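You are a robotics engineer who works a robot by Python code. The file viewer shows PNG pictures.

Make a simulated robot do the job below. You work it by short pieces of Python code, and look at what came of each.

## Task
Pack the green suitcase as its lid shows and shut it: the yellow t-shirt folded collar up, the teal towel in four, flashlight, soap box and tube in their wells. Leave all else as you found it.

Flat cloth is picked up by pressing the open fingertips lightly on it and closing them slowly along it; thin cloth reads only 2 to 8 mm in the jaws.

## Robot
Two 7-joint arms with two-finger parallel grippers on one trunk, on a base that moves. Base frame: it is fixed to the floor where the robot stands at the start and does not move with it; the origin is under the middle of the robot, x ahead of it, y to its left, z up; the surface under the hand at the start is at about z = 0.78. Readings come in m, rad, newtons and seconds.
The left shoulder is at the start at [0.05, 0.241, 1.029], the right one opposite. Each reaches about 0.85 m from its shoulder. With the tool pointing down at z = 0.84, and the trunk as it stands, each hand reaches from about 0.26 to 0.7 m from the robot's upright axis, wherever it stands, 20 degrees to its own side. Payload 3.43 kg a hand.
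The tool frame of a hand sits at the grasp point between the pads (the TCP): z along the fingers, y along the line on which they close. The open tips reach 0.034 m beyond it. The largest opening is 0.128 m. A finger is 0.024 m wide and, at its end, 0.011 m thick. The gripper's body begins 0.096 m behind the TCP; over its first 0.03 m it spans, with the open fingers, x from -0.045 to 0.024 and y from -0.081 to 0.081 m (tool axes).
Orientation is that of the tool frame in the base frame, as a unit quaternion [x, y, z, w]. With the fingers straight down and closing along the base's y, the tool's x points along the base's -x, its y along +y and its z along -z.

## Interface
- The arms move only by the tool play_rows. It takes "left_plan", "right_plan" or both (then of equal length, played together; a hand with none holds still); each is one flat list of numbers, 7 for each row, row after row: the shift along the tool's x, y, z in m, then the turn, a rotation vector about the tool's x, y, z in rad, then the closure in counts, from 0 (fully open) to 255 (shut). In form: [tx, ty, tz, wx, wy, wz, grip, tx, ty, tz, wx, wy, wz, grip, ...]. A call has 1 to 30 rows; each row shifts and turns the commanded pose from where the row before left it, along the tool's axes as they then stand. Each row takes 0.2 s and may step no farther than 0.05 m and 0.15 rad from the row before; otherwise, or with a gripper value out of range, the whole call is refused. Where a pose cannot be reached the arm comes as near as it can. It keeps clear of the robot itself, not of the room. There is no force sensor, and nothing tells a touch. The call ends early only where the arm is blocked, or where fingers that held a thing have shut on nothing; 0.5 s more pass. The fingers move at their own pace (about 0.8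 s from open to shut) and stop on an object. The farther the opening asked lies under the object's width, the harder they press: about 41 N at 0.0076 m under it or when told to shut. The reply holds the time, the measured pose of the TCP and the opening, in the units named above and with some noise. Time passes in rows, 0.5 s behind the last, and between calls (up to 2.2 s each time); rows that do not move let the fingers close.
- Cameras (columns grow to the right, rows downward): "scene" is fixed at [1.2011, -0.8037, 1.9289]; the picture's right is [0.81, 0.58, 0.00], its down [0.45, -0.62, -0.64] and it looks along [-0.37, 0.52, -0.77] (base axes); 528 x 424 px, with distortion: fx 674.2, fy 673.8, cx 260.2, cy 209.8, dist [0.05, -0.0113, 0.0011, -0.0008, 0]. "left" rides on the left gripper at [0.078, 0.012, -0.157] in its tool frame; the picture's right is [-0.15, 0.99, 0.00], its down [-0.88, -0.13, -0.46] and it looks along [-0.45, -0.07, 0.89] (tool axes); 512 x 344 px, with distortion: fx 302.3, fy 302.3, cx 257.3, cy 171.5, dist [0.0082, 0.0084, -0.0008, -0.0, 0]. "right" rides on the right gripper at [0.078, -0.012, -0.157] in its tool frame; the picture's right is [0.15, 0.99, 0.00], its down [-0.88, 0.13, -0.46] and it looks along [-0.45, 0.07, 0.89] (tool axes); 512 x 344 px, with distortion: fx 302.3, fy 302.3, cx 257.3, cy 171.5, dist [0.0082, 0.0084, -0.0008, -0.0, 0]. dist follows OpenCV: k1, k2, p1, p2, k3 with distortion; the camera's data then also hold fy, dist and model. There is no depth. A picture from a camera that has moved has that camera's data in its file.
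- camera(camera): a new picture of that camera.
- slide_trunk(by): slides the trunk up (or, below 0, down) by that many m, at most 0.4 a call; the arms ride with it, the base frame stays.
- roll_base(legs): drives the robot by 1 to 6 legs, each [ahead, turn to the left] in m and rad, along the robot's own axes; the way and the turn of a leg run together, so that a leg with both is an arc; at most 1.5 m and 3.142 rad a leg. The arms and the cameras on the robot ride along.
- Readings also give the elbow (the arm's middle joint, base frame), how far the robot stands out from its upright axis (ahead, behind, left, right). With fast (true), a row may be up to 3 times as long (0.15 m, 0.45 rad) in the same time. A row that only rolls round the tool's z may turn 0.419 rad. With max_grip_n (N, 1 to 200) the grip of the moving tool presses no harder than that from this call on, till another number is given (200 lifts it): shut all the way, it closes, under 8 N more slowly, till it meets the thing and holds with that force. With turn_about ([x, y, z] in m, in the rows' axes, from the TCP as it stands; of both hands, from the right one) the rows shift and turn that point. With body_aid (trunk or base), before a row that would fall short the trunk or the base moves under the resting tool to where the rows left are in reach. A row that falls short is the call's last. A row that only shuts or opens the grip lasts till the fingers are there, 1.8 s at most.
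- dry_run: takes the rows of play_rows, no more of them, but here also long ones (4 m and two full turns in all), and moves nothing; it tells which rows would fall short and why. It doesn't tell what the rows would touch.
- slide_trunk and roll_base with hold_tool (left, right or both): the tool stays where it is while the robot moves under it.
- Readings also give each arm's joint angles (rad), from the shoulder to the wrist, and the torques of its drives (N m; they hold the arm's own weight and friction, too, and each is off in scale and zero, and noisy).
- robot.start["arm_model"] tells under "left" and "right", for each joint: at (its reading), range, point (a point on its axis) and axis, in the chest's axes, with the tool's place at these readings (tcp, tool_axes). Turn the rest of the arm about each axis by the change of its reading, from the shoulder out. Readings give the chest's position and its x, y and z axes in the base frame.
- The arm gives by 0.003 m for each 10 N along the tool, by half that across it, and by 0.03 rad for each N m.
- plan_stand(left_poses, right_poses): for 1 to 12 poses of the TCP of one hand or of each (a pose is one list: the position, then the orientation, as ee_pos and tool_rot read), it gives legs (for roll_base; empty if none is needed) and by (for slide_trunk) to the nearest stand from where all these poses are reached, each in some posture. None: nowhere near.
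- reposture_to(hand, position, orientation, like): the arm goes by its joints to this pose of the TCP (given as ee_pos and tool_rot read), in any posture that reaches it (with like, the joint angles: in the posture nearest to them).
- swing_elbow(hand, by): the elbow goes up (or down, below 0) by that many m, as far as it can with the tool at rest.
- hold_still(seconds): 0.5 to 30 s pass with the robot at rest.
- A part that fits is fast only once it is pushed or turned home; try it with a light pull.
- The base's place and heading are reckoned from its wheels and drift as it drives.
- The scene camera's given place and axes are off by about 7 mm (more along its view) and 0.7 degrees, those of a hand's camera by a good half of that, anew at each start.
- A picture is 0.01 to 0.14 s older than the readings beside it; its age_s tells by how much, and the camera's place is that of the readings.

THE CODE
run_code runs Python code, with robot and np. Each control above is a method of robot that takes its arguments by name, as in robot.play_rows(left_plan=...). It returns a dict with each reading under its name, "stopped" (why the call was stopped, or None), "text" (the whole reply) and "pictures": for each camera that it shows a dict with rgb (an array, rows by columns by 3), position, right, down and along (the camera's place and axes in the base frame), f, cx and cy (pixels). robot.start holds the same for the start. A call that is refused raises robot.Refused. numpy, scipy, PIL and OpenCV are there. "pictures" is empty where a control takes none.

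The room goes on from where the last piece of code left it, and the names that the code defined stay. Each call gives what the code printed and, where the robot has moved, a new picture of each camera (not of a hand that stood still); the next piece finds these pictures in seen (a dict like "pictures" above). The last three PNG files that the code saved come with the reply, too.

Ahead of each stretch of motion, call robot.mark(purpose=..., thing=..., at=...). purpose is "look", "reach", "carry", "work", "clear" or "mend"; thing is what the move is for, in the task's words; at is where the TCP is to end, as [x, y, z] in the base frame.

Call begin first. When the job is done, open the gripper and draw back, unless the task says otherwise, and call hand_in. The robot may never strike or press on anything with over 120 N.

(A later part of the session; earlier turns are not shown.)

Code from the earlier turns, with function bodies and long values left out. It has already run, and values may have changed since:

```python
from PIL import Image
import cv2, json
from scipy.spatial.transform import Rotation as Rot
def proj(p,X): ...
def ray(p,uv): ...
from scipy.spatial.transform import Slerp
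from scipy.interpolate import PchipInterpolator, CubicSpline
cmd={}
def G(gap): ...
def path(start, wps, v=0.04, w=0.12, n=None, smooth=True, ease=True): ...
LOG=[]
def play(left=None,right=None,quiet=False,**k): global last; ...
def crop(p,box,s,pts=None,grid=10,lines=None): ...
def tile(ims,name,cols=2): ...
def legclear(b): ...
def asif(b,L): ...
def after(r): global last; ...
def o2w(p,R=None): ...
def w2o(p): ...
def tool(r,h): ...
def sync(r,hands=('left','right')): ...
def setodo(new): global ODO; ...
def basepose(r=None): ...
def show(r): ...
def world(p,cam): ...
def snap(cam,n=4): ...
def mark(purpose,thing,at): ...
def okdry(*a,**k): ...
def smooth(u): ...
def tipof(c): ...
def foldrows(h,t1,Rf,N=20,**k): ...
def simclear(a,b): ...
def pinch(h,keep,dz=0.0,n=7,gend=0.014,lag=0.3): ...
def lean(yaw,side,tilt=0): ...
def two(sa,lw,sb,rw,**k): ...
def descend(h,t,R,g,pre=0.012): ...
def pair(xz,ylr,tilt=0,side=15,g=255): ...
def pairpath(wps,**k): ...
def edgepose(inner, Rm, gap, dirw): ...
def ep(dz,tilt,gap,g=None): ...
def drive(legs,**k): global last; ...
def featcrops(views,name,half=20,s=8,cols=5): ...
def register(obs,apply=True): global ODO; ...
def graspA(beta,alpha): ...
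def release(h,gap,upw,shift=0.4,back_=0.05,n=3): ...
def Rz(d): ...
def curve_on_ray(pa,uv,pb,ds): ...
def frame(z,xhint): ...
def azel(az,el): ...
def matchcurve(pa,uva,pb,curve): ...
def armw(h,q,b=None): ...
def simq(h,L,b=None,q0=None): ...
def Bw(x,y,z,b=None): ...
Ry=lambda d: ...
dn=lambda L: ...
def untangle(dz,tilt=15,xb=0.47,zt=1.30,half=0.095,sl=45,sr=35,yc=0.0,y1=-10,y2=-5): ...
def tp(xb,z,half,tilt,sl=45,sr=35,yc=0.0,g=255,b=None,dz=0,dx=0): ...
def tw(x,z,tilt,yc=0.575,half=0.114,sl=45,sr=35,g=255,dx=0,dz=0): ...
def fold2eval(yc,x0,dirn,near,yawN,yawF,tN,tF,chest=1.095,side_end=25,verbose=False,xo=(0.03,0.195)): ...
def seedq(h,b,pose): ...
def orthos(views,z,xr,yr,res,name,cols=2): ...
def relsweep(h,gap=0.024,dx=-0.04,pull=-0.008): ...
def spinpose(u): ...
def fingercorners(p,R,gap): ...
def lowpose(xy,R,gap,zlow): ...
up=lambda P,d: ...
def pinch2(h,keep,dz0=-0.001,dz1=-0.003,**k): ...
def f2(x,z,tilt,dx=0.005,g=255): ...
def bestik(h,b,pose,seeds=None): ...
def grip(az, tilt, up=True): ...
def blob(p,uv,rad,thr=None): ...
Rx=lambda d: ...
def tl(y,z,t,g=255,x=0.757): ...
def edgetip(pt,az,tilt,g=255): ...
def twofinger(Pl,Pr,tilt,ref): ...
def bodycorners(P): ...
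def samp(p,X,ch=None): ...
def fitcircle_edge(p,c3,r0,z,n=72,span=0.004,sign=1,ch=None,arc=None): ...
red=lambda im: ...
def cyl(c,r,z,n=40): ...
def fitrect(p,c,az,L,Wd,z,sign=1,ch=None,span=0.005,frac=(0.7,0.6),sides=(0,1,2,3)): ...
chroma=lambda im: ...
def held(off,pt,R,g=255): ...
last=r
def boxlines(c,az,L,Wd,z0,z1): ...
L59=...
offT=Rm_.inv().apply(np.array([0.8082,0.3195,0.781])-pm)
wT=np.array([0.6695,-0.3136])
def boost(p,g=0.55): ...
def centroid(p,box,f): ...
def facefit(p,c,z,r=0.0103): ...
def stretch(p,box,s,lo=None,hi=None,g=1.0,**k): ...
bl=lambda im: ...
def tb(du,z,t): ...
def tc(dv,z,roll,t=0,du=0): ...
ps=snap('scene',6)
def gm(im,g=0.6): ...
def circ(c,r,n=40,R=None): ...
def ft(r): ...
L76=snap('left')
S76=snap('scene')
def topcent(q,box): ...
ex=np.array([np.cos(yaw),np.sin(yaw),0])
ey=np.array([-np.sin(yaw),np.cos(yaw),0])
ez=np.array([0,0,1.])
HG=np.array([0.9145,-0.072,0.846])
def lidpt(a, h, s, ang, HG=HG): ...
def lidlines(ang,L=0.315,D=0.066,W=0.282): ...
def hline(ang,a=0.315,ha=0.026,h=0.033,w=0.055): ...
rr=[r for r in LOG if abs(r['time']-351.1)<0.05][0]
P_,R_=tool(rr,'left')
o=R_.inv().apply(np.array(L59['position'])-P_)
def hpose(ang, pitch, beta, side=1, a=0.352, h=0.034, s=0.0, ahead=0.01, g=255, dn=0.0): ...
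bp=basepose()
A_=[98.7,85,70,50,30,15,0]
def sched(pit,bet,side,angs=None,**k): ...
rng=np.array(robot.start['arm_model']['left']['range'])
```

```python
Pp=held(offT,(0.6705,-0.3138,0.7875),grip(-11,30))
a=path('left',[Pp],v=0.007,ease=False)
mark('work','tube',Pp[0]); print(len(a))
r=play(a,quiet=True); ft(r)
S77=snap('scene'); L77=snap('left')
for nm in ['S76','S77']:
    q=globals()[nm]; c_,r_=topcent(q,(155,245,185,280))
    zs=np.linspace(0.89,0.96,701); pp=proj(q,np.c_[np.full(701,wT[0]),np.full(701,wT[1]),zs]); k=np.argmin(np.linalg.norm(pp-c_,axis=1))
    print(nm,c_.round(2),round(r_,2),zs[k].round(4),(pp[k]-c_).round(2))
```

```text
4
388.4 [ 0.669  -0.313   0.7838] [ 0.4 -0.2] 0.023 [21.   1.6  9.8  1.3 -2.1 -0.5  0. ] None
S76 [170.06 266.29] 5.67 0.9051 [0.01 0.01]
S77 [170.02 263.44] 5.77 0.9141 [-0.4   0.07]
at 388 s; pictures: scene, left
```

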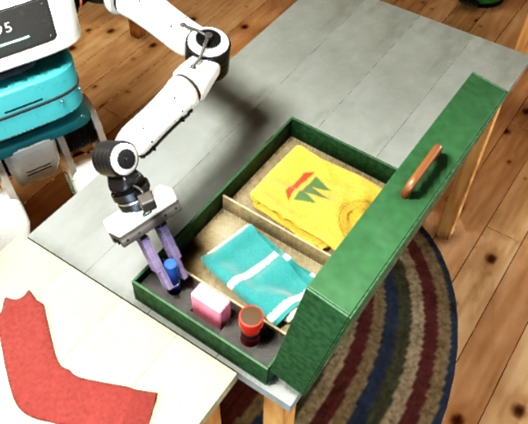

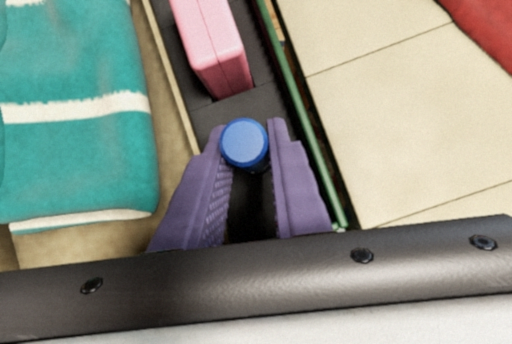

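```python
Pp=held(offT,(0.6703,-0.3137,0.7720),grip(-11,30))
a=path('left',[Pp],v=0.004)
mark('mend','green suitcase',Pp[0]); print(len(a))
r=play(a,quiet=True); ft(r)
S78=snap('scene'); L78=snap('left')
for nm in ['S76','S78']:
    q=globals()[nm]; c_,r_=topcent(q,(155,245,185,280))
    zs=np.linspace(0.89,0.96,701); pp=proj(q,np.c_[np.full(701,wT[0]),np.full(701,wT[1]),zs]); k=np.argmin(np.linalg.norm(pp-c_,axis=1))
    print(nm,c_.round(2),round(r_,2),zs[k].round(4),(pp[k]-c_).round(2))
d=np.abs(np.asarray(S78['rgb']).astype(float)-np.asarray(ps['rgb']).astype(float))
tile([Image.fromarray(np.clip(d*3,0,255).astype(np.uint8)).resize((792,636)),crop(S78,(0,0,528,424),1.5,grid=0)],'a.png',2)
```

```text
5
389.6 [ 0.669  -0.3134  0.7774] [ 0.2 -0.1] 0.023 [16.3  0.9  6.6  1.  -1.4 -0.7  0.1] None
S76 [170.06 266.29] 5.67 0.9051 [0.01 0.01]
S78 [170.21 265.35] 5.68 0.908 [-0.29  0.06]
at 390 s; pictures: scene, left, a.png
```

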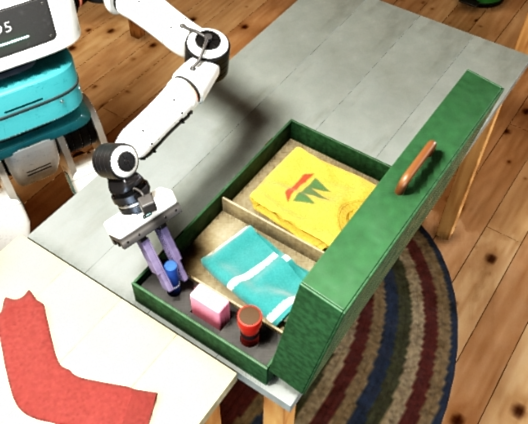

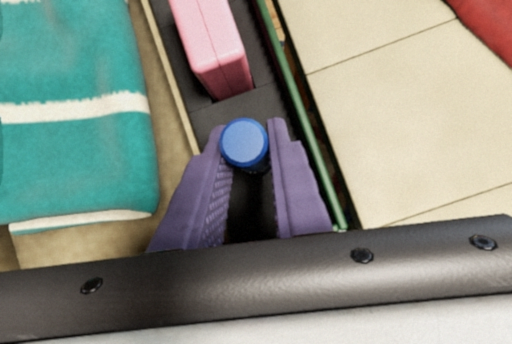

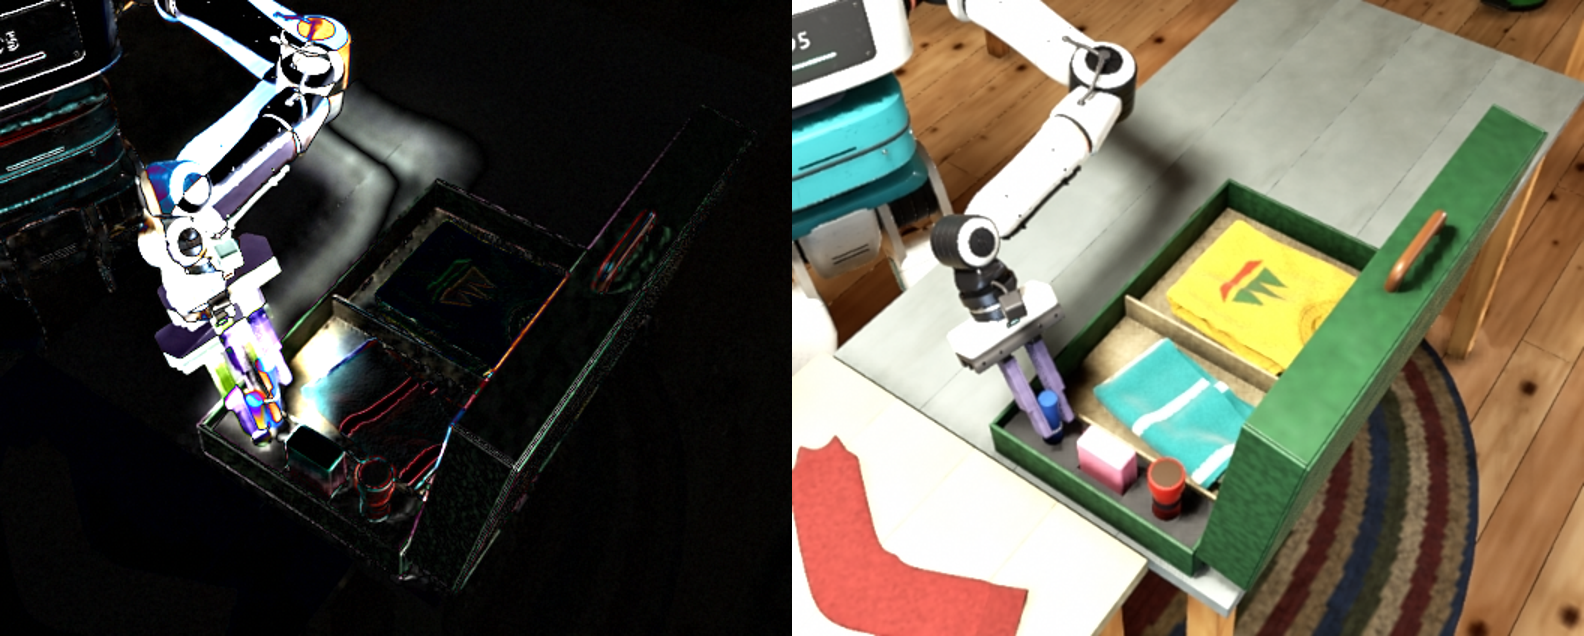

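```python
r_=robot.camera(camera='left'); 
try: ft(r_)
except Exception as e: print(e, list(r_.keys()))
L79=snap('left',6); S79=snap('scene',8)
def shift(A,B,box):
    a=cv2.cvtColor(np.asarray(A['rgb']).astype(np.float32),cv2.COLOR_RGB2GRAY); b=cv2.cvtColor(np.asarray(B['rgb']).astype(np.float32),cv2.COLOR_RGB2GRAY)
    t=a[box[1]:box[3],box[0]:box[2]]; W=np.array([[1,0,box[0]],[0,1,box[1]]],np.float32)
    cc,W=cv2.findTransformECC(t,b,W,cv2.MOTION_TRANSLATION,(3,100,1e-6),None,1); return (W[:,2]-box[:2]).round(2),round(cc,3)
for nm,box in [('case FR',(128,278,150,305)),('case FL',(280,114,305,135)),('soap',(190,285,232,330)),('flash',(236,302,266,348)),('tube top',(165,260,176,273)),('lidL',(460,65,510,100))]:
    print(nm,[shift(S76,X,np.array(box)) for X in (S77,S78,S79)])
for nm,box in [('tube',(215,115,275,165)),('soap',(195,50,260,105)),('rimR',(300,170,350,235)),('towel',(60,85,165,135))]:
    print(nm,[shift(L76,X,np.array(box)) for X in (L77,L78,L79)])
```

```text
'left_ee_pos' ['stopped', 'text', 'taken', 'pictures']
case FR [(array([-0.36, -2.61]), 0.979), (array([-0.32, -0.62]), 0.995), (array([-0.32, -0.63]), 0.995)]
case FL [(array([ 1.06, -2.38]), 0.998), (array([ 0.22, -0.2 ]), 0.999), (array([ 0.22, -0.2 ]), 0.999)]
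soap [(array([ 0.36, -1.2 ]), 0.996), (array([-0.5 , -0.55]), 0.998), (array([-0.47, -0.56]), 0.998)]
flash [(array([ 0.71, -0.38]), 0.988), (array([-0.64, -0.61]), 0.997), (array([-0.62, -0.6 ]), 0.997)]
tube top [(array([-0.01, -2.81]), 0.982), (array([ 0.2 , -0.92]), 0.987), (array([ 0.21, -0.9 ]), 0.987)]
lidL [(array([4.05, 2.76]), 0.882), (array([-0.03,  0.07]), 0.999), (array([-0.06,  0.06]), 0.999)]
tube [(array([-0.14,  0.13]), 0.997), (array([-0.13,  0.04]), 0.998), (array([-0.14,  0.03]), 0.998)]
soap [(array([ 0.32, -0.62]), 0.996), (array([1.06, 1.7 ]), 0.992), (array([1.07, 1.69]), 0.992)]
rimR [(array([-0.43, -0.91]), 0.974), (array([-0.26,  0.02]), 0.979), (array([-0.27,  0.02]), 0.98)]
towel [(array([ 1.78, -0.45]), 0.999), (array([ 0.99, -0.24]), 0.999), (array([ 0.97, -0.23]), 0.999)]
at 390 s; pictures: none, as the robot has not moved
```

```python
Rq=grip(-11,30)
P1=held(offT,(0.6703,-0.3137,0.7630),Rq); P2=held(offT,(0.6700,-0.3136,0.7715),Rq)
a=path('left',[P1],v=0.0035,ease=False)+[P1]+path(P1,[P2],v=0.005,ease=False)
P3=(P2[0],Rq,G(0.036))
b=[P3]
PG=hpose(98.7,20,-10,1,ahead=0.085,g=G(0.030),dn=0.003)
c=path(P3,[(P2[0]+[-0.008,0.001,0.03],Rq,G(0.036)),(P2[0]+[-0.012,0.008,0.085],Rq,G(0.036)),((0.745,-0.19,1.13),Slerp([0,1],Rot.concatenate([Rq,PG[1]]))(0.55),G(0.030)),(PG[0]-0.05*PG[1].apply([0,0,1]),PG[1],G(0.030)),PG],v=0.036,w=0.125)
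print(len(a),len(c),PG[0]); print(okdry(a+b+c,None)); simclear(a+b+c,None)
print(simq('left',a+b+c)[-1])
# clearance of finger tips and body to the open lid (inner rim plane)
t_=np.radians(98.7); d_=-ex*np.cos(t_)+ez*np.sin(t_); n_=ex*np.sin(t_)+ez*np.cos(t_)
for P in c:
    X=np.r_[fingercorners(P[0],P[1],0.036),bodycorners(P)]-HG
    print(P[0].round(3),'min dist to lid box',round(min(np.hypot(max(0,x@d_-0.315),max(0,-(x@n_))) for x in X),3),'low tip',fingercorners(P[0],P[1],0.036)[:,2].min().round(3))
```

```text
6 18 [ 0.9239 -0.0866  1.2203]
every row is in reach
True
model: ik err 0.000, arms 0.220, chest 0.179, min elbow 1.00
(array([ 1.9597,  0.5538, -1.8351,  1.0825, -2.3896,  1.138 , -0.3589]), np.float64(8.374432444078993e-06))
[ 0.658 -0.311  0.897] min dist to lid box 0.229 low tip 0.861
[ 0.653 -0.309  0.931] min dist to lid box 0.239 low tip 0.895
[ 0.651 -0.304  0.964] min dist to lid box 0.245 low tip 0.929
[ 0.654 -0.295  0.991] min dist to lid box 0.245 low tip 0.953
[ 0.662 -0.283  1.017] min dist to lid box 0.24 low tip 0.977
[ 0.674 -0.267  1.041] min dist to lid box 0.23 low tip 0.999
[ 0.689 -0.249  1.063] min dist to lid box 0.217 low tip 1.02
[ 0.706 -0.229  1.085] min dist to lid box 0.202 low tip 1.04
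[ 0.724 -0.211  1.106] min dist to lid box 0.186 low tip 1.06
[ 0.742 -0.193  1.126] min dist to lid box 0.171 low tip 1.08
[ 0.759 -0.176  1.148] min dist to lid box 0.157 low tip 1.102
[ 0.779 -0.158  1.172] min dist to lid box 0.141 low tip 1.127
[ 0.801 -0.139  1.196] min dist to lid box 0.126 low tip 1.152
[ 0.825 -0.122  1.217] min dist to lid box 0.115 low tip 1.174
[ 0.85  -0.107  1.231] min dist to lid box 0.096 low tip 1.191
[ 0.877 -0.096  1.237] min dist to lid box 0.074 low tip 1.198
[ 0.907 -0.089  1.229] min dist to lid box 0.045 low tip 1.189
[ 0.924 -0.087  1.22 ] min dist to lid box 0.028 low tip 1.181
at 390 s; pictures: scene
```

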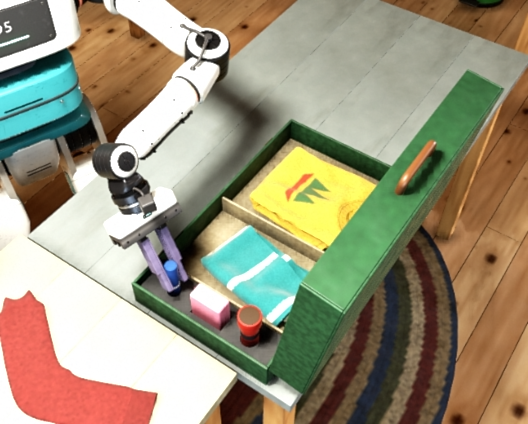

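```python
mark('work','tube',P2[0])
r=play(a+b,quiet=True); ft(r)
if not r['stopped'] and r['left_finger_gap']>0.032:
    mark('clear','tube',c[2][0])
    mark('reach',"suitcase's lid handle",hpose(98.7,20,-10,1)[0])
    r=play(c)
L80=snap('left',6); S80=snap('scene',6)
Ls=lidlines(98.7)+[hline(98.7,ha=0.037,h=0.034)]
tile([crop(L80,(0,0,512,344),3,grid=0,lines=Ls)],'a.png',1)
tile([gm(crop(S80,(120,240,300,390),7,grid=0,lines=[circ([*wT,0.906],0.0115)]),0.8)],'b.png',1)
```

```text
391.7 [ 0.6692 -0.3141  0.7725] [-0.1 -0.1] 0.0364 [15.   2.5  6.2  0.9 -0.8 -0.1  0. ] None
left pos [ 0.9235 -0.0872  1.2216] err [-0.4 -0.6  1.3] rot err 0.004 gap 0.0302 q [1.955, 0.553, -1.819, 1.08, -2.398, 1.145, -0.368]
right pos [ 0.34   -0.5664  1.0326] err [-0.3 -0.   0.1] rot err 0.002 gap 0.0598 q [1.686, 1.229, -1.316, 2.26, -1.522, 1.672, 0.942]
t 395.8 stopped None base [  0.075  -0.171 -20.767   1.162]
at 396 s; pictures: scene, left, a.png, b.png
```

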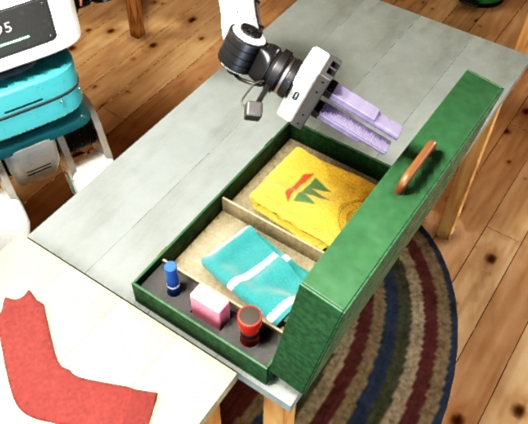

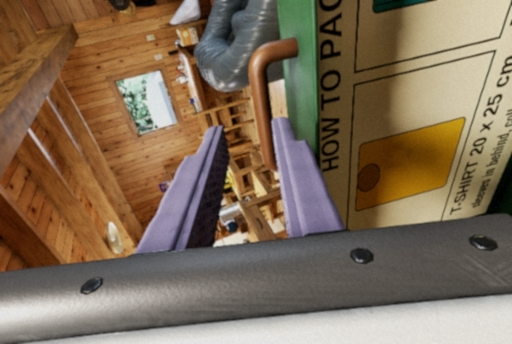

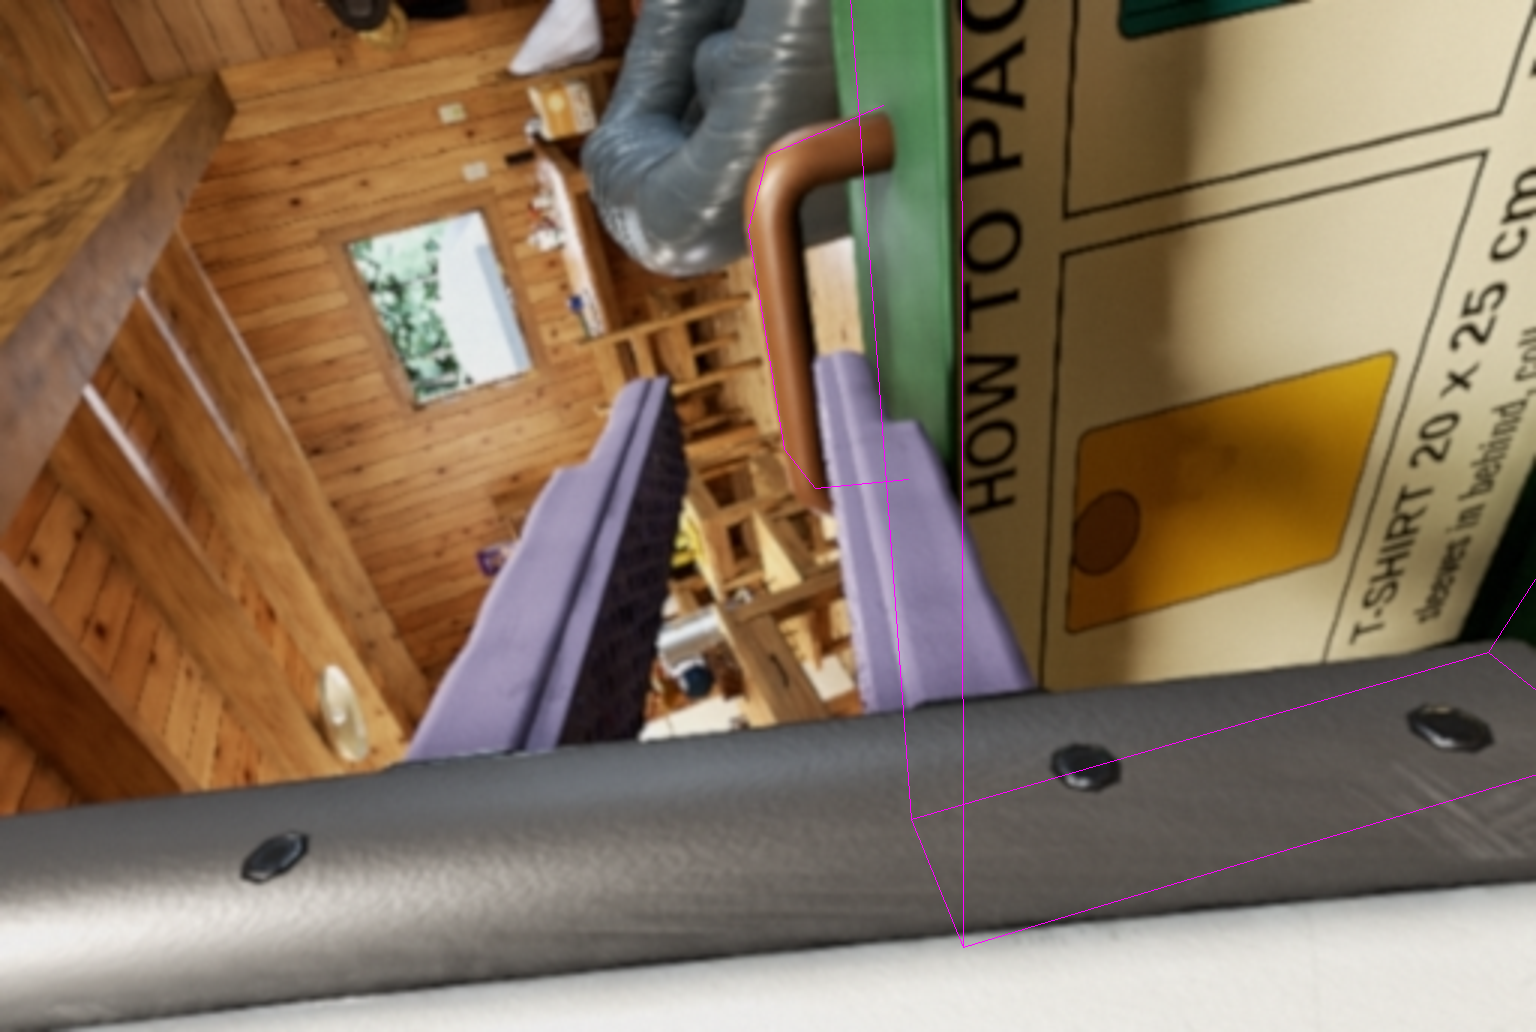

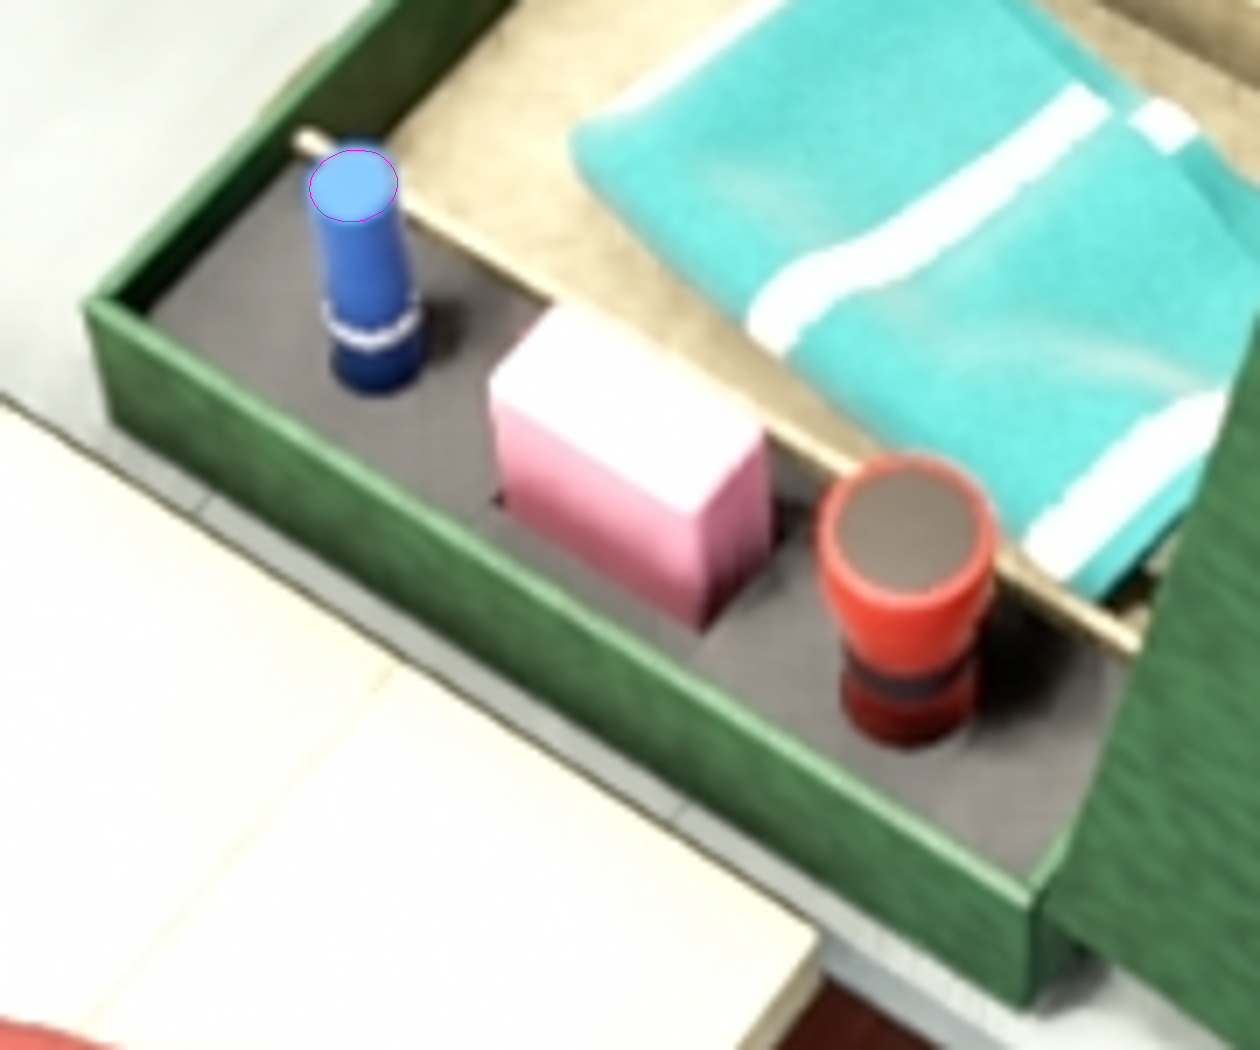

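```python
def plane2d(p,uv):
    d=ray(p,[uv])[0]; n=np.cross(d,ey); n/=np.linalg.norm(n); return n,n@np.array(p['position'])
def prof(q,row,u0,u1):
    return np.asarray(q['rgb'])[row,u0:u1].round().astype(int)
tile([crop(L80,(230,20,340,180),7,grid=10),crop(S80,(385,130,455,205),11,grid=10)],'a.png',2)
def inter(obs):
    A=[];b=[]
    for p,uv in obs:
        n,c_=plane2d(p,uv); A.append(n); b.append(c_)
    A.append(ey); b.append(ey@HG); X=np.linalg.lstsq(np.array(A),np.array(b),rcond=None)[0]; return X
for lo in [(259.5,85),(261.5,100),(264,115)]:
    X=inter([(L80,lo),(S80,(416.5,163))]); print(X.round(4),((X-HG)@d_).round(4),((X-HG)@n_).round(4))
X=inter([(L80,(316,30)),(S80,(391,165.5))]); print('rim',X.round(4),((X-HG)@d_).round(4),((X-HG)@n_).round(4))
X=inter([(L80,(279,20)),(S80,(435,186))]); print('outer',X.round(4),((X-HG)@d_).round(4),((X-HG)@n_).round(4))
```

```text
[ 0.9983 -0.071   1.1827] 0.3455 0.0319
[ 0.9983 -0.071   1.1828] 0.3456 0.0319
[ 0.9982 -0.071   1.1826] 0.3454 0.0319
rim [ 0.9601 -0.0714  1.1551] 0.3124 -0.0016
outer [ 1.0343 -0.0705  1.1459] 0.3146 0.073
at 396 s; pictures: a.png
```

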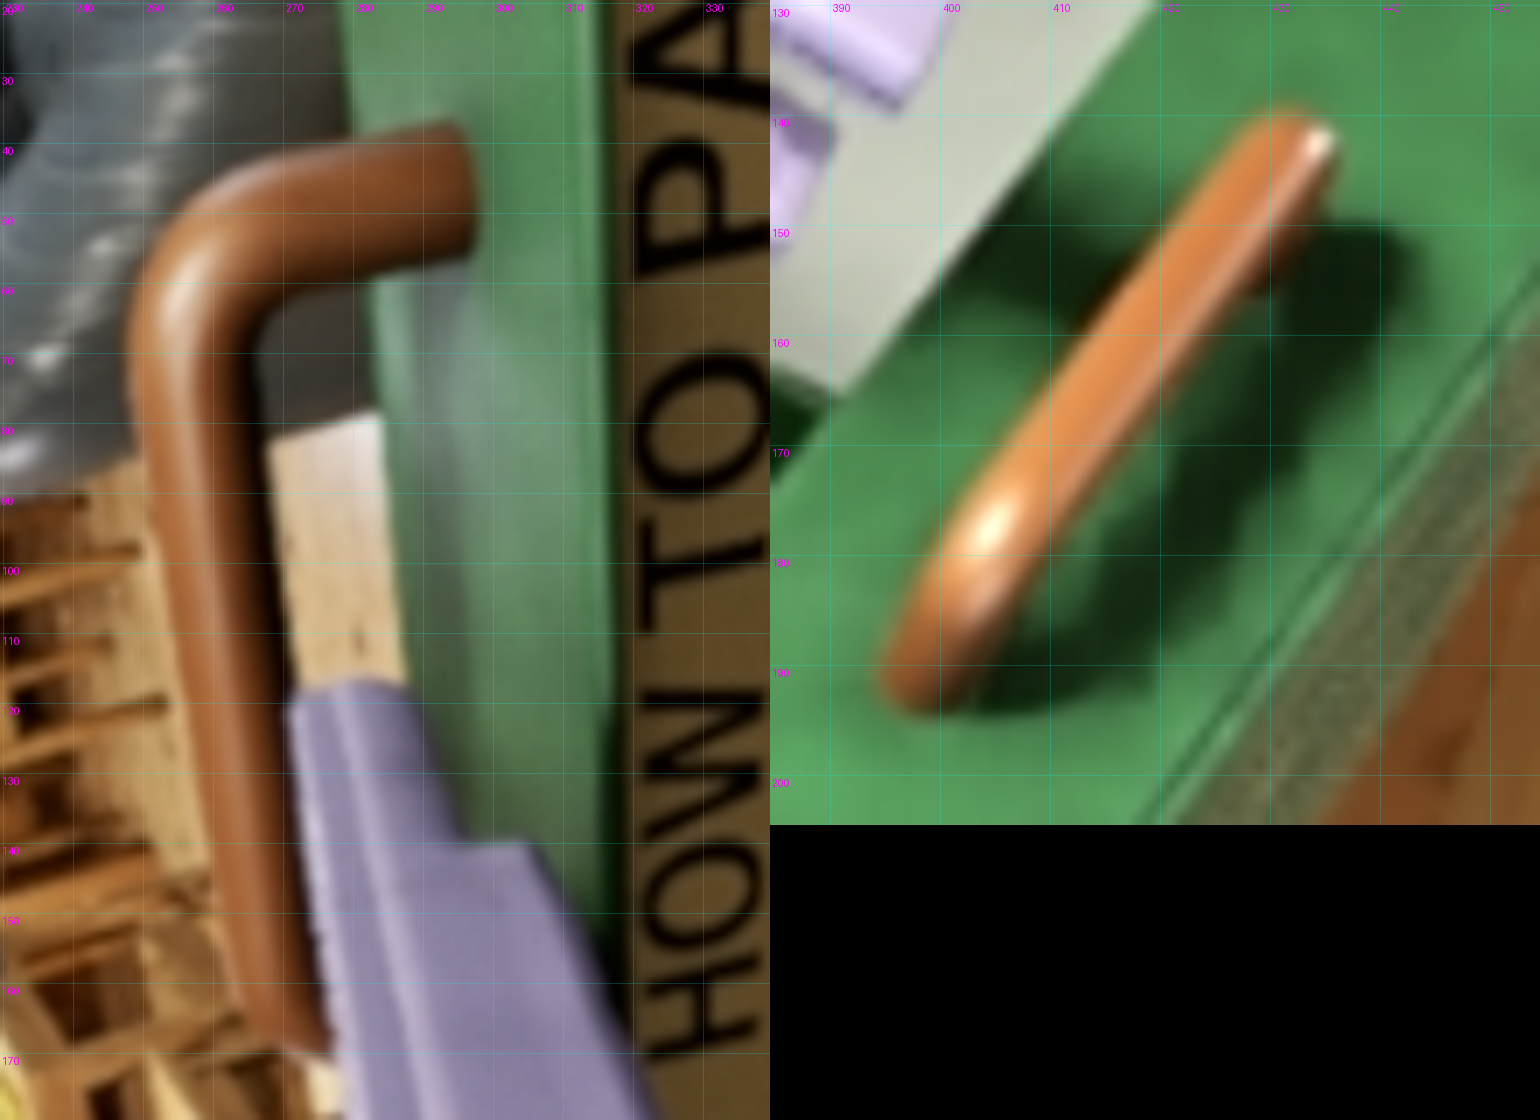

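```python
P_,R_=tool(last,'left'); o=R_.inv().apply(np.array(L80['position'])-P_)
for uv in [(222.3,126),(271,119),(207,128),(287,117)]:
    d=R_.inv().apply(ray(L80,[uv])[0]); t=(0.012-o[0])/d[0]; print(uv,(o+t*d).round(4))
KH=dict(a=0.3455,h=0.032,ahead=0.014)
PH=hpose(98.7,20,-10,1,g=G(0.025),dn=0.0005,**KH)
z_=PH[1].apply([0,0,1])
a=path('left',[(PH[0]-0.04*z_,PH[1],G(0.025)),PH],v=0.013)
print(len(a),okdry(a,None),PH[0])
tile([crop(L80,(150,60,350,200),7,grid=10,pts=[P_+R_.apply([0.012,s*0.0151,0.034]) for s in (-1,1)]+[P_+R_.apply([0.012,s*0.0261,0.034]) for s in (-1,1)])],'a.png',1)
```

```text
(222.3, 126) [ 0.012  -0.0156  0.0326]
(271, 119) [0.012  0.016  0.0328]
(207, 128) [ 0.012  -0.0257  0.0329]
(287, 117) [0.012  0.0262 0.0323]
every row is in reach
7 True [ 0.9856 -0.0736  1.1879]
at 396 s; pictures: scene, a.png
```

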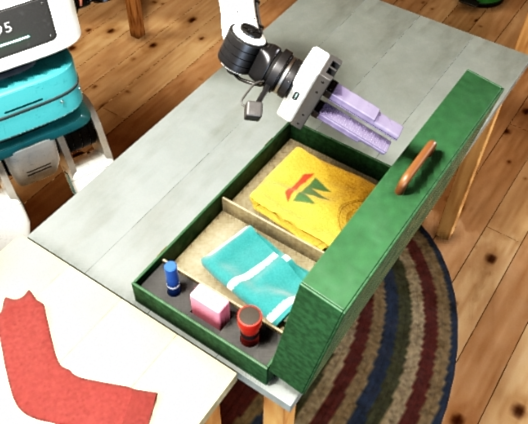

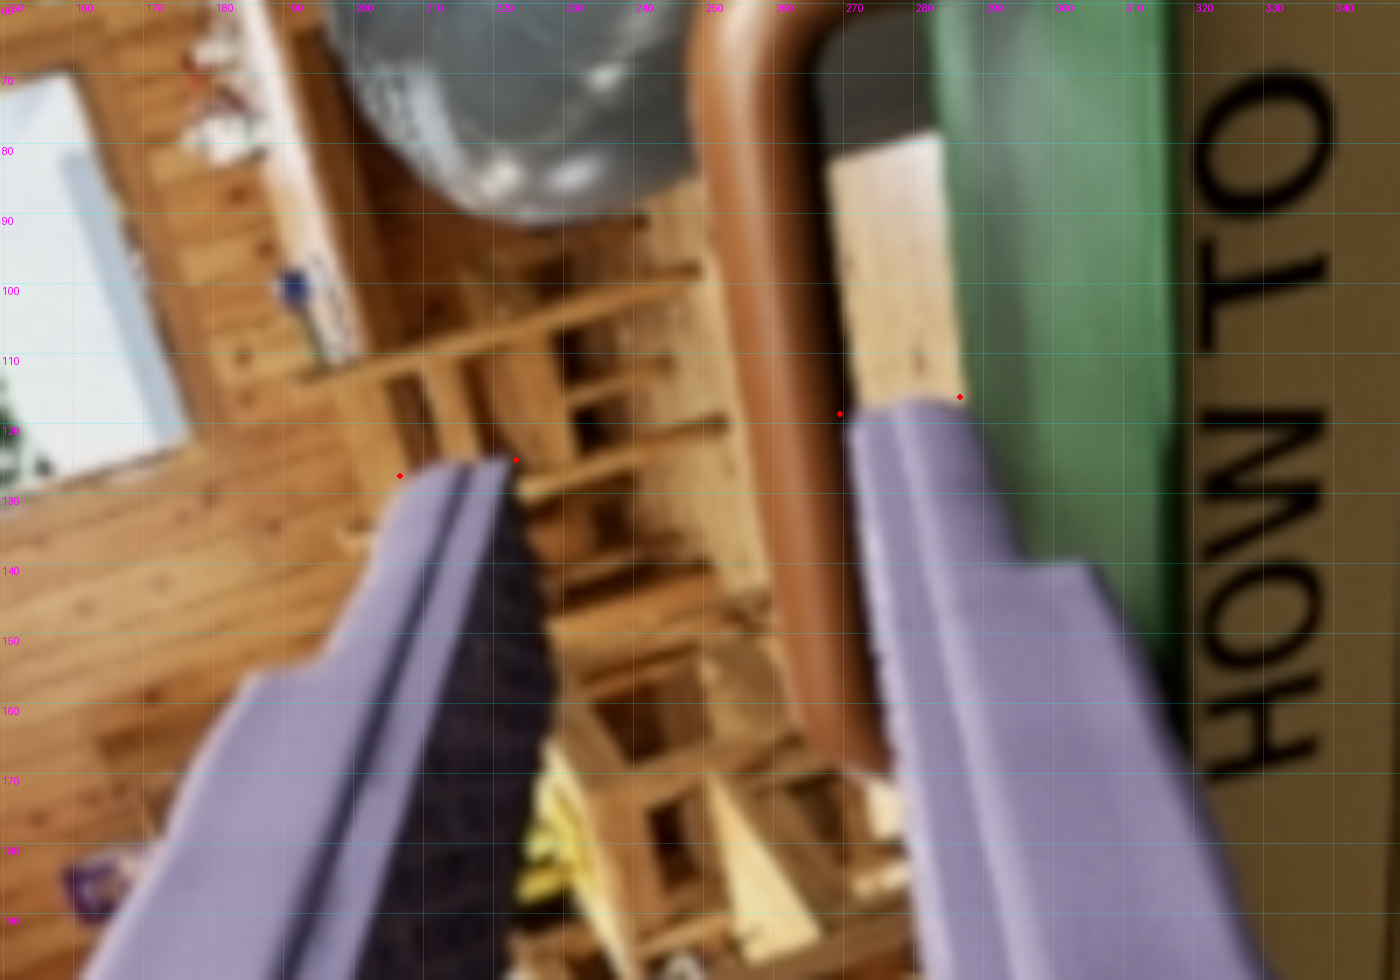

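```python
mark('reach',"suitcase's lid handle",PH[0])
r=play(a+[(PH[0],PH[1],255)],max_grip_n=14)
L81=snap('left',4); S81=snap('scene',4)
print(r['left_joint torques'])
tile([crop(L81,(130,0,400,240),3.2,grid=0),crop(S81,(340,90,480,220),5.6,grid=0)],'a.png',2)
```

```text
left pos [ 0.9842 -0.0747  1.188 ] err [-1.5 -1.2  0.1] rot err 0.005 gap 0.014 q [1.827, 0.41, -1.805, 0.668, -2.358, 0.908, -0.503]
right pos [ 0.34   -0.5665  1.0325] err [-0.3 -0.1  0. ] rot err 0.000 gap 0.0598 q [1.686, 1.229, -1.316, 2.26, -1.522, 1.672, 0.942]
t 398.8 stopped None base [  0.076  -0.171 -20.767   1.162]
[20.05, 2.58, 4.1, -1.83, -1.43, -1.01, 0.32]
at 399 s; pictures: scene, left, a.png
```

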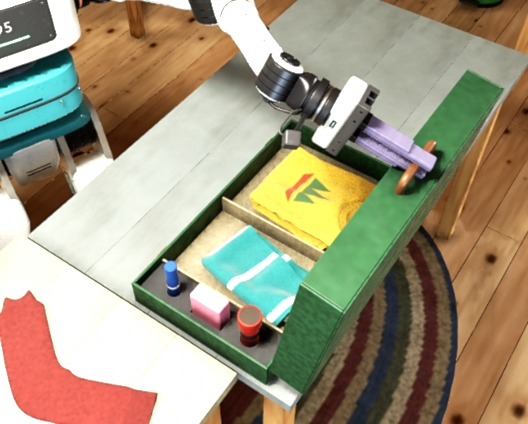

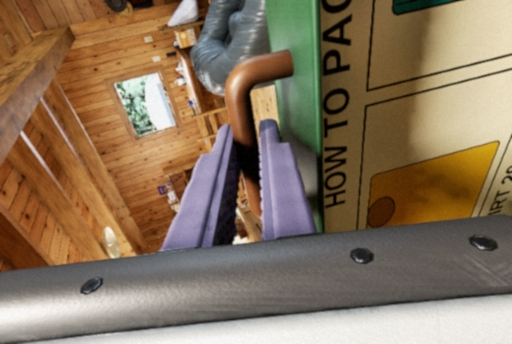

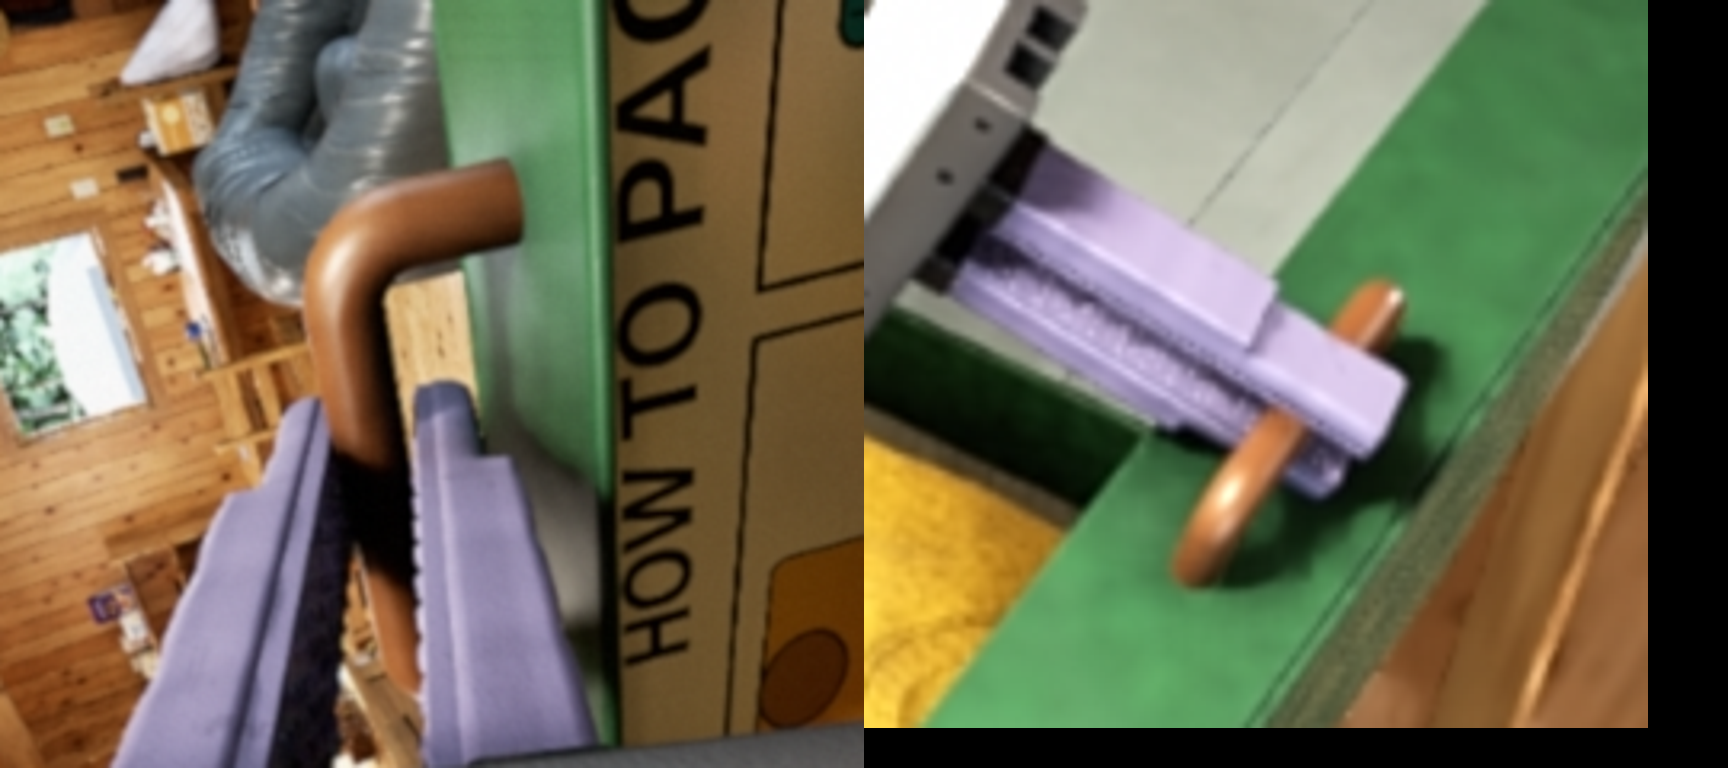

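```python
pitE=[20,20,22,30,40,45,45]; betE=[-10]*7
def arc(angs,**k):
    kk=dict(KH); kk.update(k)
    out=[]
    fp=PchipInterpolator(A_[::-1],pitE[::-1])
    for a_ in angs:
        P=hpose(a_,float(fp(max(a_,0))),-10,1,**kk)
        f_=(98.7-a_)/98.7
        out.append((P[0]-0.001*f_*ex,P[1],255))
    return out
an1=98.7-np.cumsum([1,2,3,4,4.5,4.5,4.5,4.5,3,1.5])
an2=an1[-1]-np.cumsum([2,4]+[5]*9+[4,3,2,1])
print(an1.round(1),an2.round(1))
print(okdry(arc(an1)+arc(an2)+arc([2,0,-1]),None))
mark('work',"suitcase's lid",arc([0])[0][0])
r=play(arc(an1),max_grip_n=14); print(r['left_joint torques'])
L82=snap('left',4); S82=snap('scene',4)
tile([crop(L82,(130,0,400,240),2.5,grid=0),crop(S82,(100,40,528,424),2,grid=0,lines=lidlines(an1[-1]))],'a.png',2)
print([shift(S80,S82,np.array(b_)) for b_ in [(128,278,150,305),(245,345,275,380)]])
```

```text
[97.7 95.7 92.7 88.7 84.2 79.7 75.2 70.7 67.7 66.2] [64.2 60.2 55.2 50.2 45.2 40.2 35.2 30.2 25.2 20.2 15.2 11.2  8.2  6.2  5.2]
every row is in reach
True
left pos [ 0.7897 -0.0777  1.1828] err [-1.7 -1.8  2.4] rot err 0.012 gap 0.014 q [2.061, 0.808, -1.866, 1.782, -2.417, 1.489, -0.11]
right pos [ 0.3399 -0.5667  1.0323] err [-0.4 -0.3 -0.2] rot err 0.000 gap 0.0598 q [1.684, 1.229, -1.318, 2.26, -1.524, 1.669, 0.942]
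t 401.2 stopped None base [  0.075  -0.171 -20.767   1.162]
[11.36, 2.08, 4.6, -2.02, -0.3, 0.62, 0.11]
[(array([ 0.01, -0.02]), 1.0), (array([-0.13, -0.1 ]), 0.884)]
at 401 s; pictures: scene, left, a.png
```

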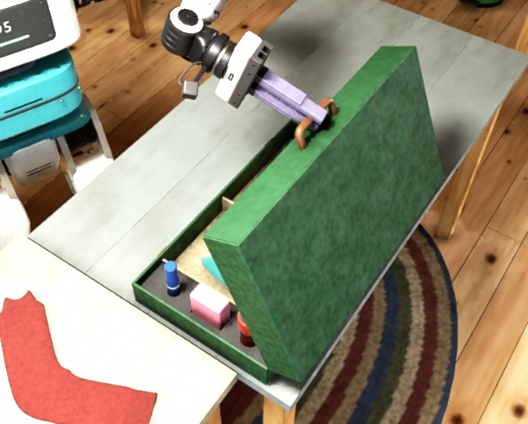

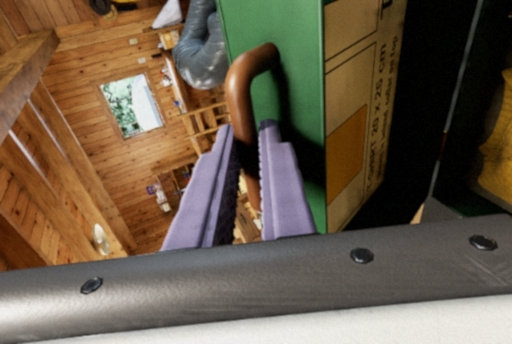

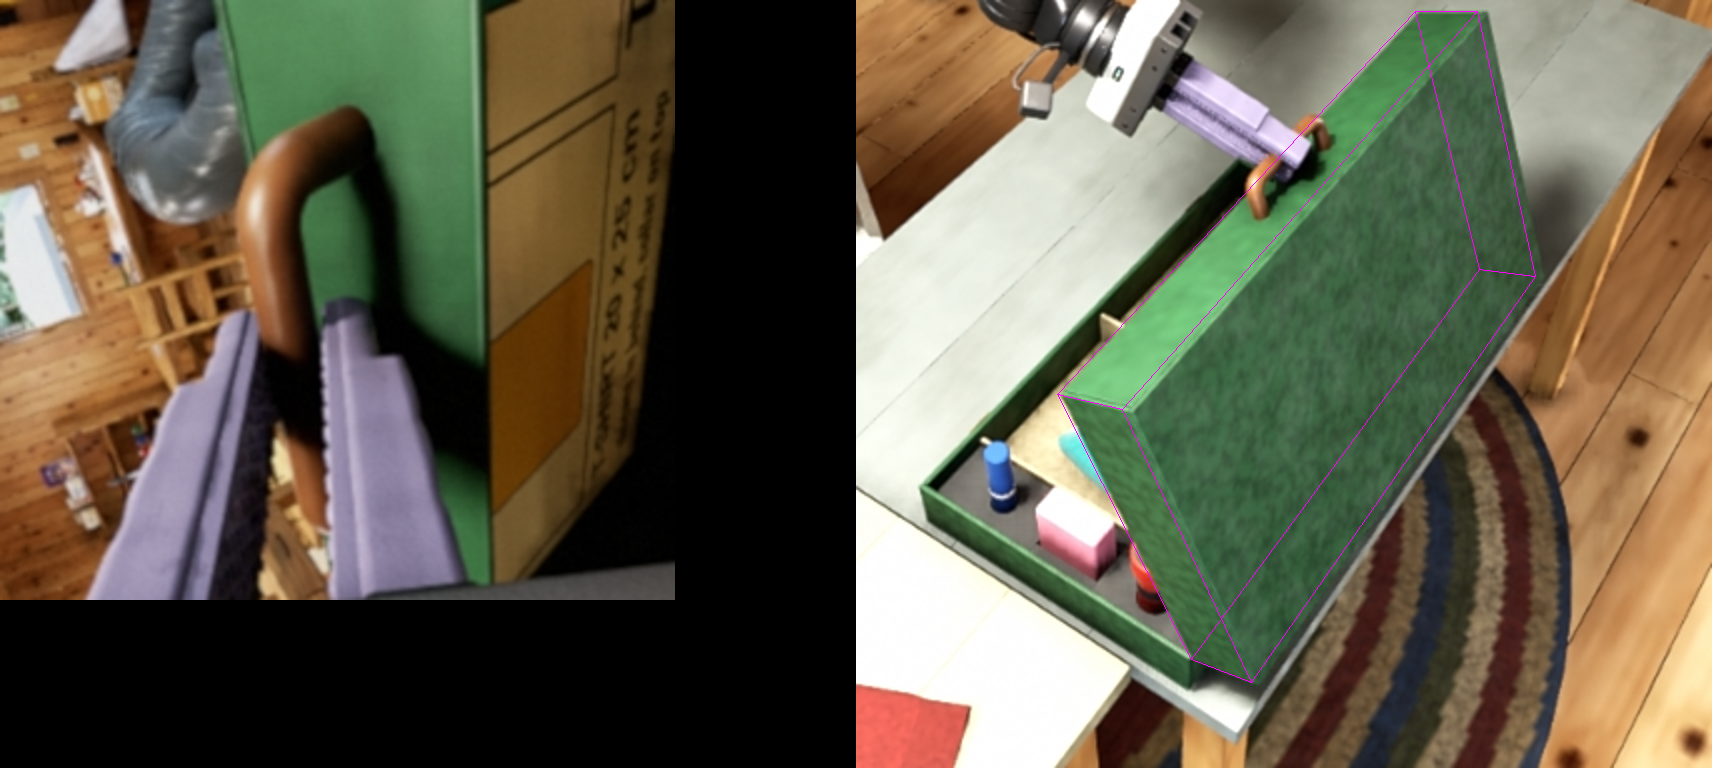

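```python
r=play(arc(an2),max_grip_n=14); print(r['left_joint torques'])
L83=snap('left',4); S83=snap('scene',4)
tile([gm(crop(L83,(130,0,512,260),2,grid=0),0.8),crop(S83,(100,40,528,424),1.9,grid=0,lines=lidlines(an2[-1]))],'a.png',2)
```

```text
left pos [ 0.5615 -0.0791  0.9204] err [-1.2 -0.3  1.5] rot err 0.010 gap 0.014 q [1.693, 0.773, -2.025, 2.402, -2.398, 1.796, 0.555]
right pos [ 0.3404 -0.5665  1.0324] err [ 0.1 -0.2 -0.1] rot err 0.000 gap 0.0598 q [1.688, 1.227, -1.314, 2.258, -1.518, 1.674, 0.942]
t 404.4 stopped None base [  0.076  -0.171 -20.767   1.16 ]
[10.05, 2.59, 3.97, 0.63, -0.23, 1.31, -0.22]
at 404 s; pictures: scene, left, a.png
```

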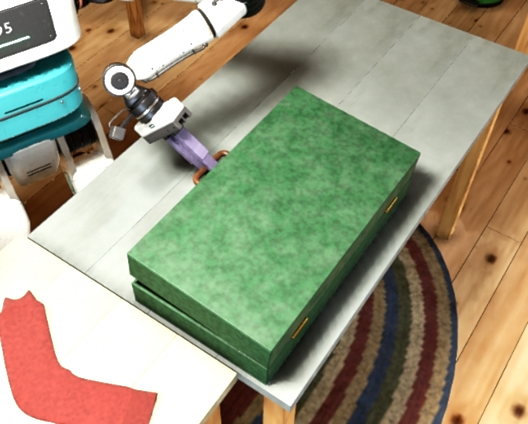

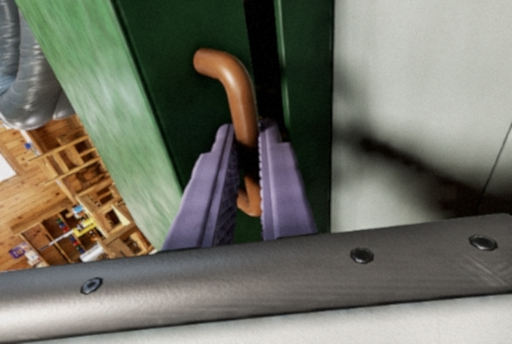

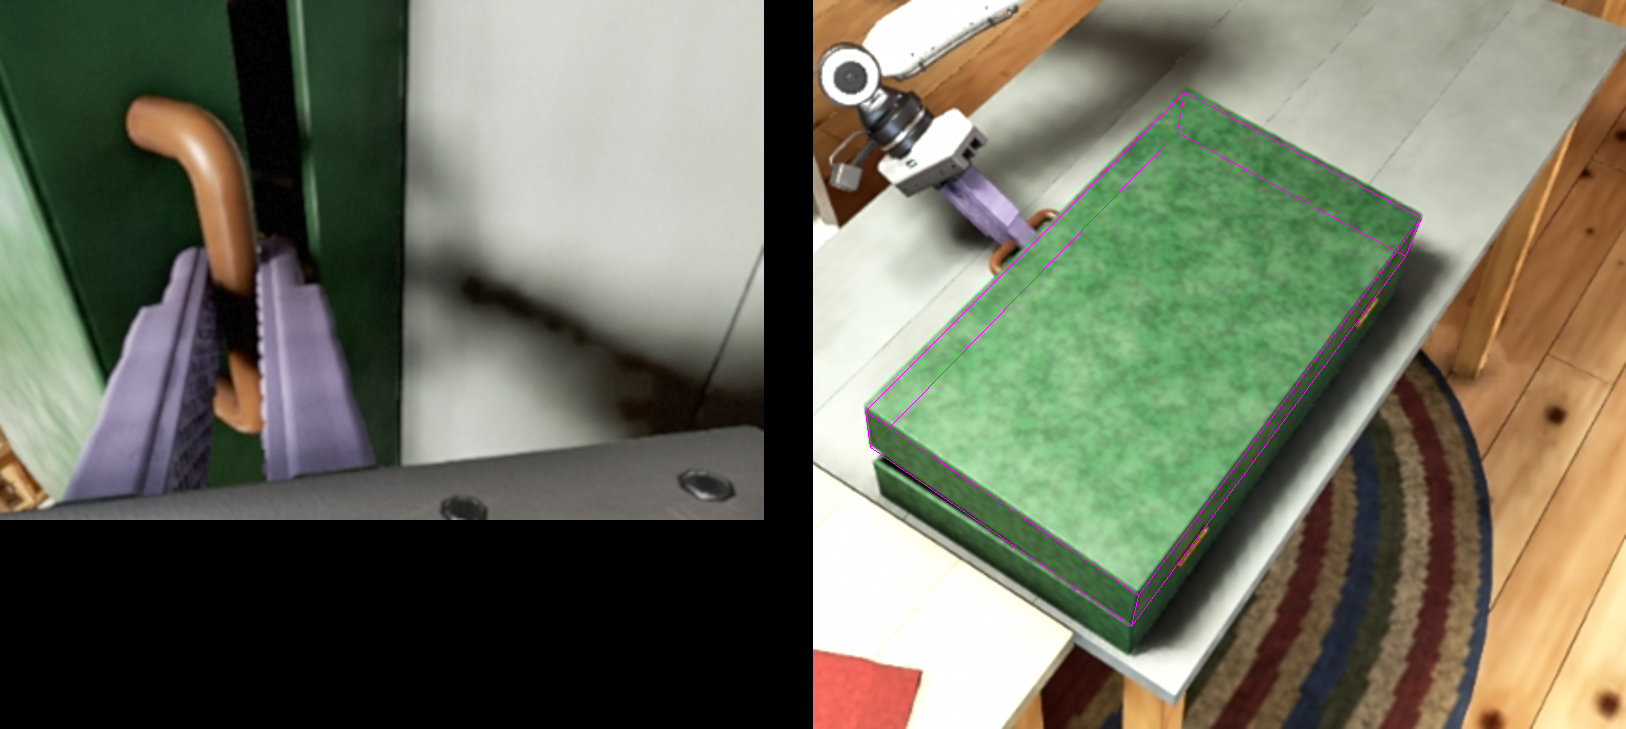

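```python
r=play(arc([4.2,2.7,1.4,0.4,-0.4,-1.0]),max_grip_n=14); print(r['left_joint torques'])
L84=snap('left',6); S84=snap('scene',6)
tile([gm(crop(L84,(130,0,400,240),3,grid=0),0.6),gm(crop(S84,(110,240,310,400),3.9,grid=0),0.7)],'a.png',2)
```

```text
left pos [ 0.557  -0.079   0.8892] err [-0.8 -0.3  7.5] rot err 0.020 gap 0.014 q [1.623, 0.73, -2.098, 2.365, -2.492, 1.784, 0.625]
right pos [ 0.3394 -0.5665  1.0326] err [-0.9 -0.1  0.1] rot err 0.002 gap 0.0598 q [1.686, 1.229, -1.316, 2.26, -1.522, 1.67, 0.942]
t 405.9 stopped None base [  0.075  -0.171 -20.767   1.162]
[4.82, 1.73, 0.39, 1.0, 0.89, -1.25, -0.14]
at 406 s; pictures: scene, left, a.png
```

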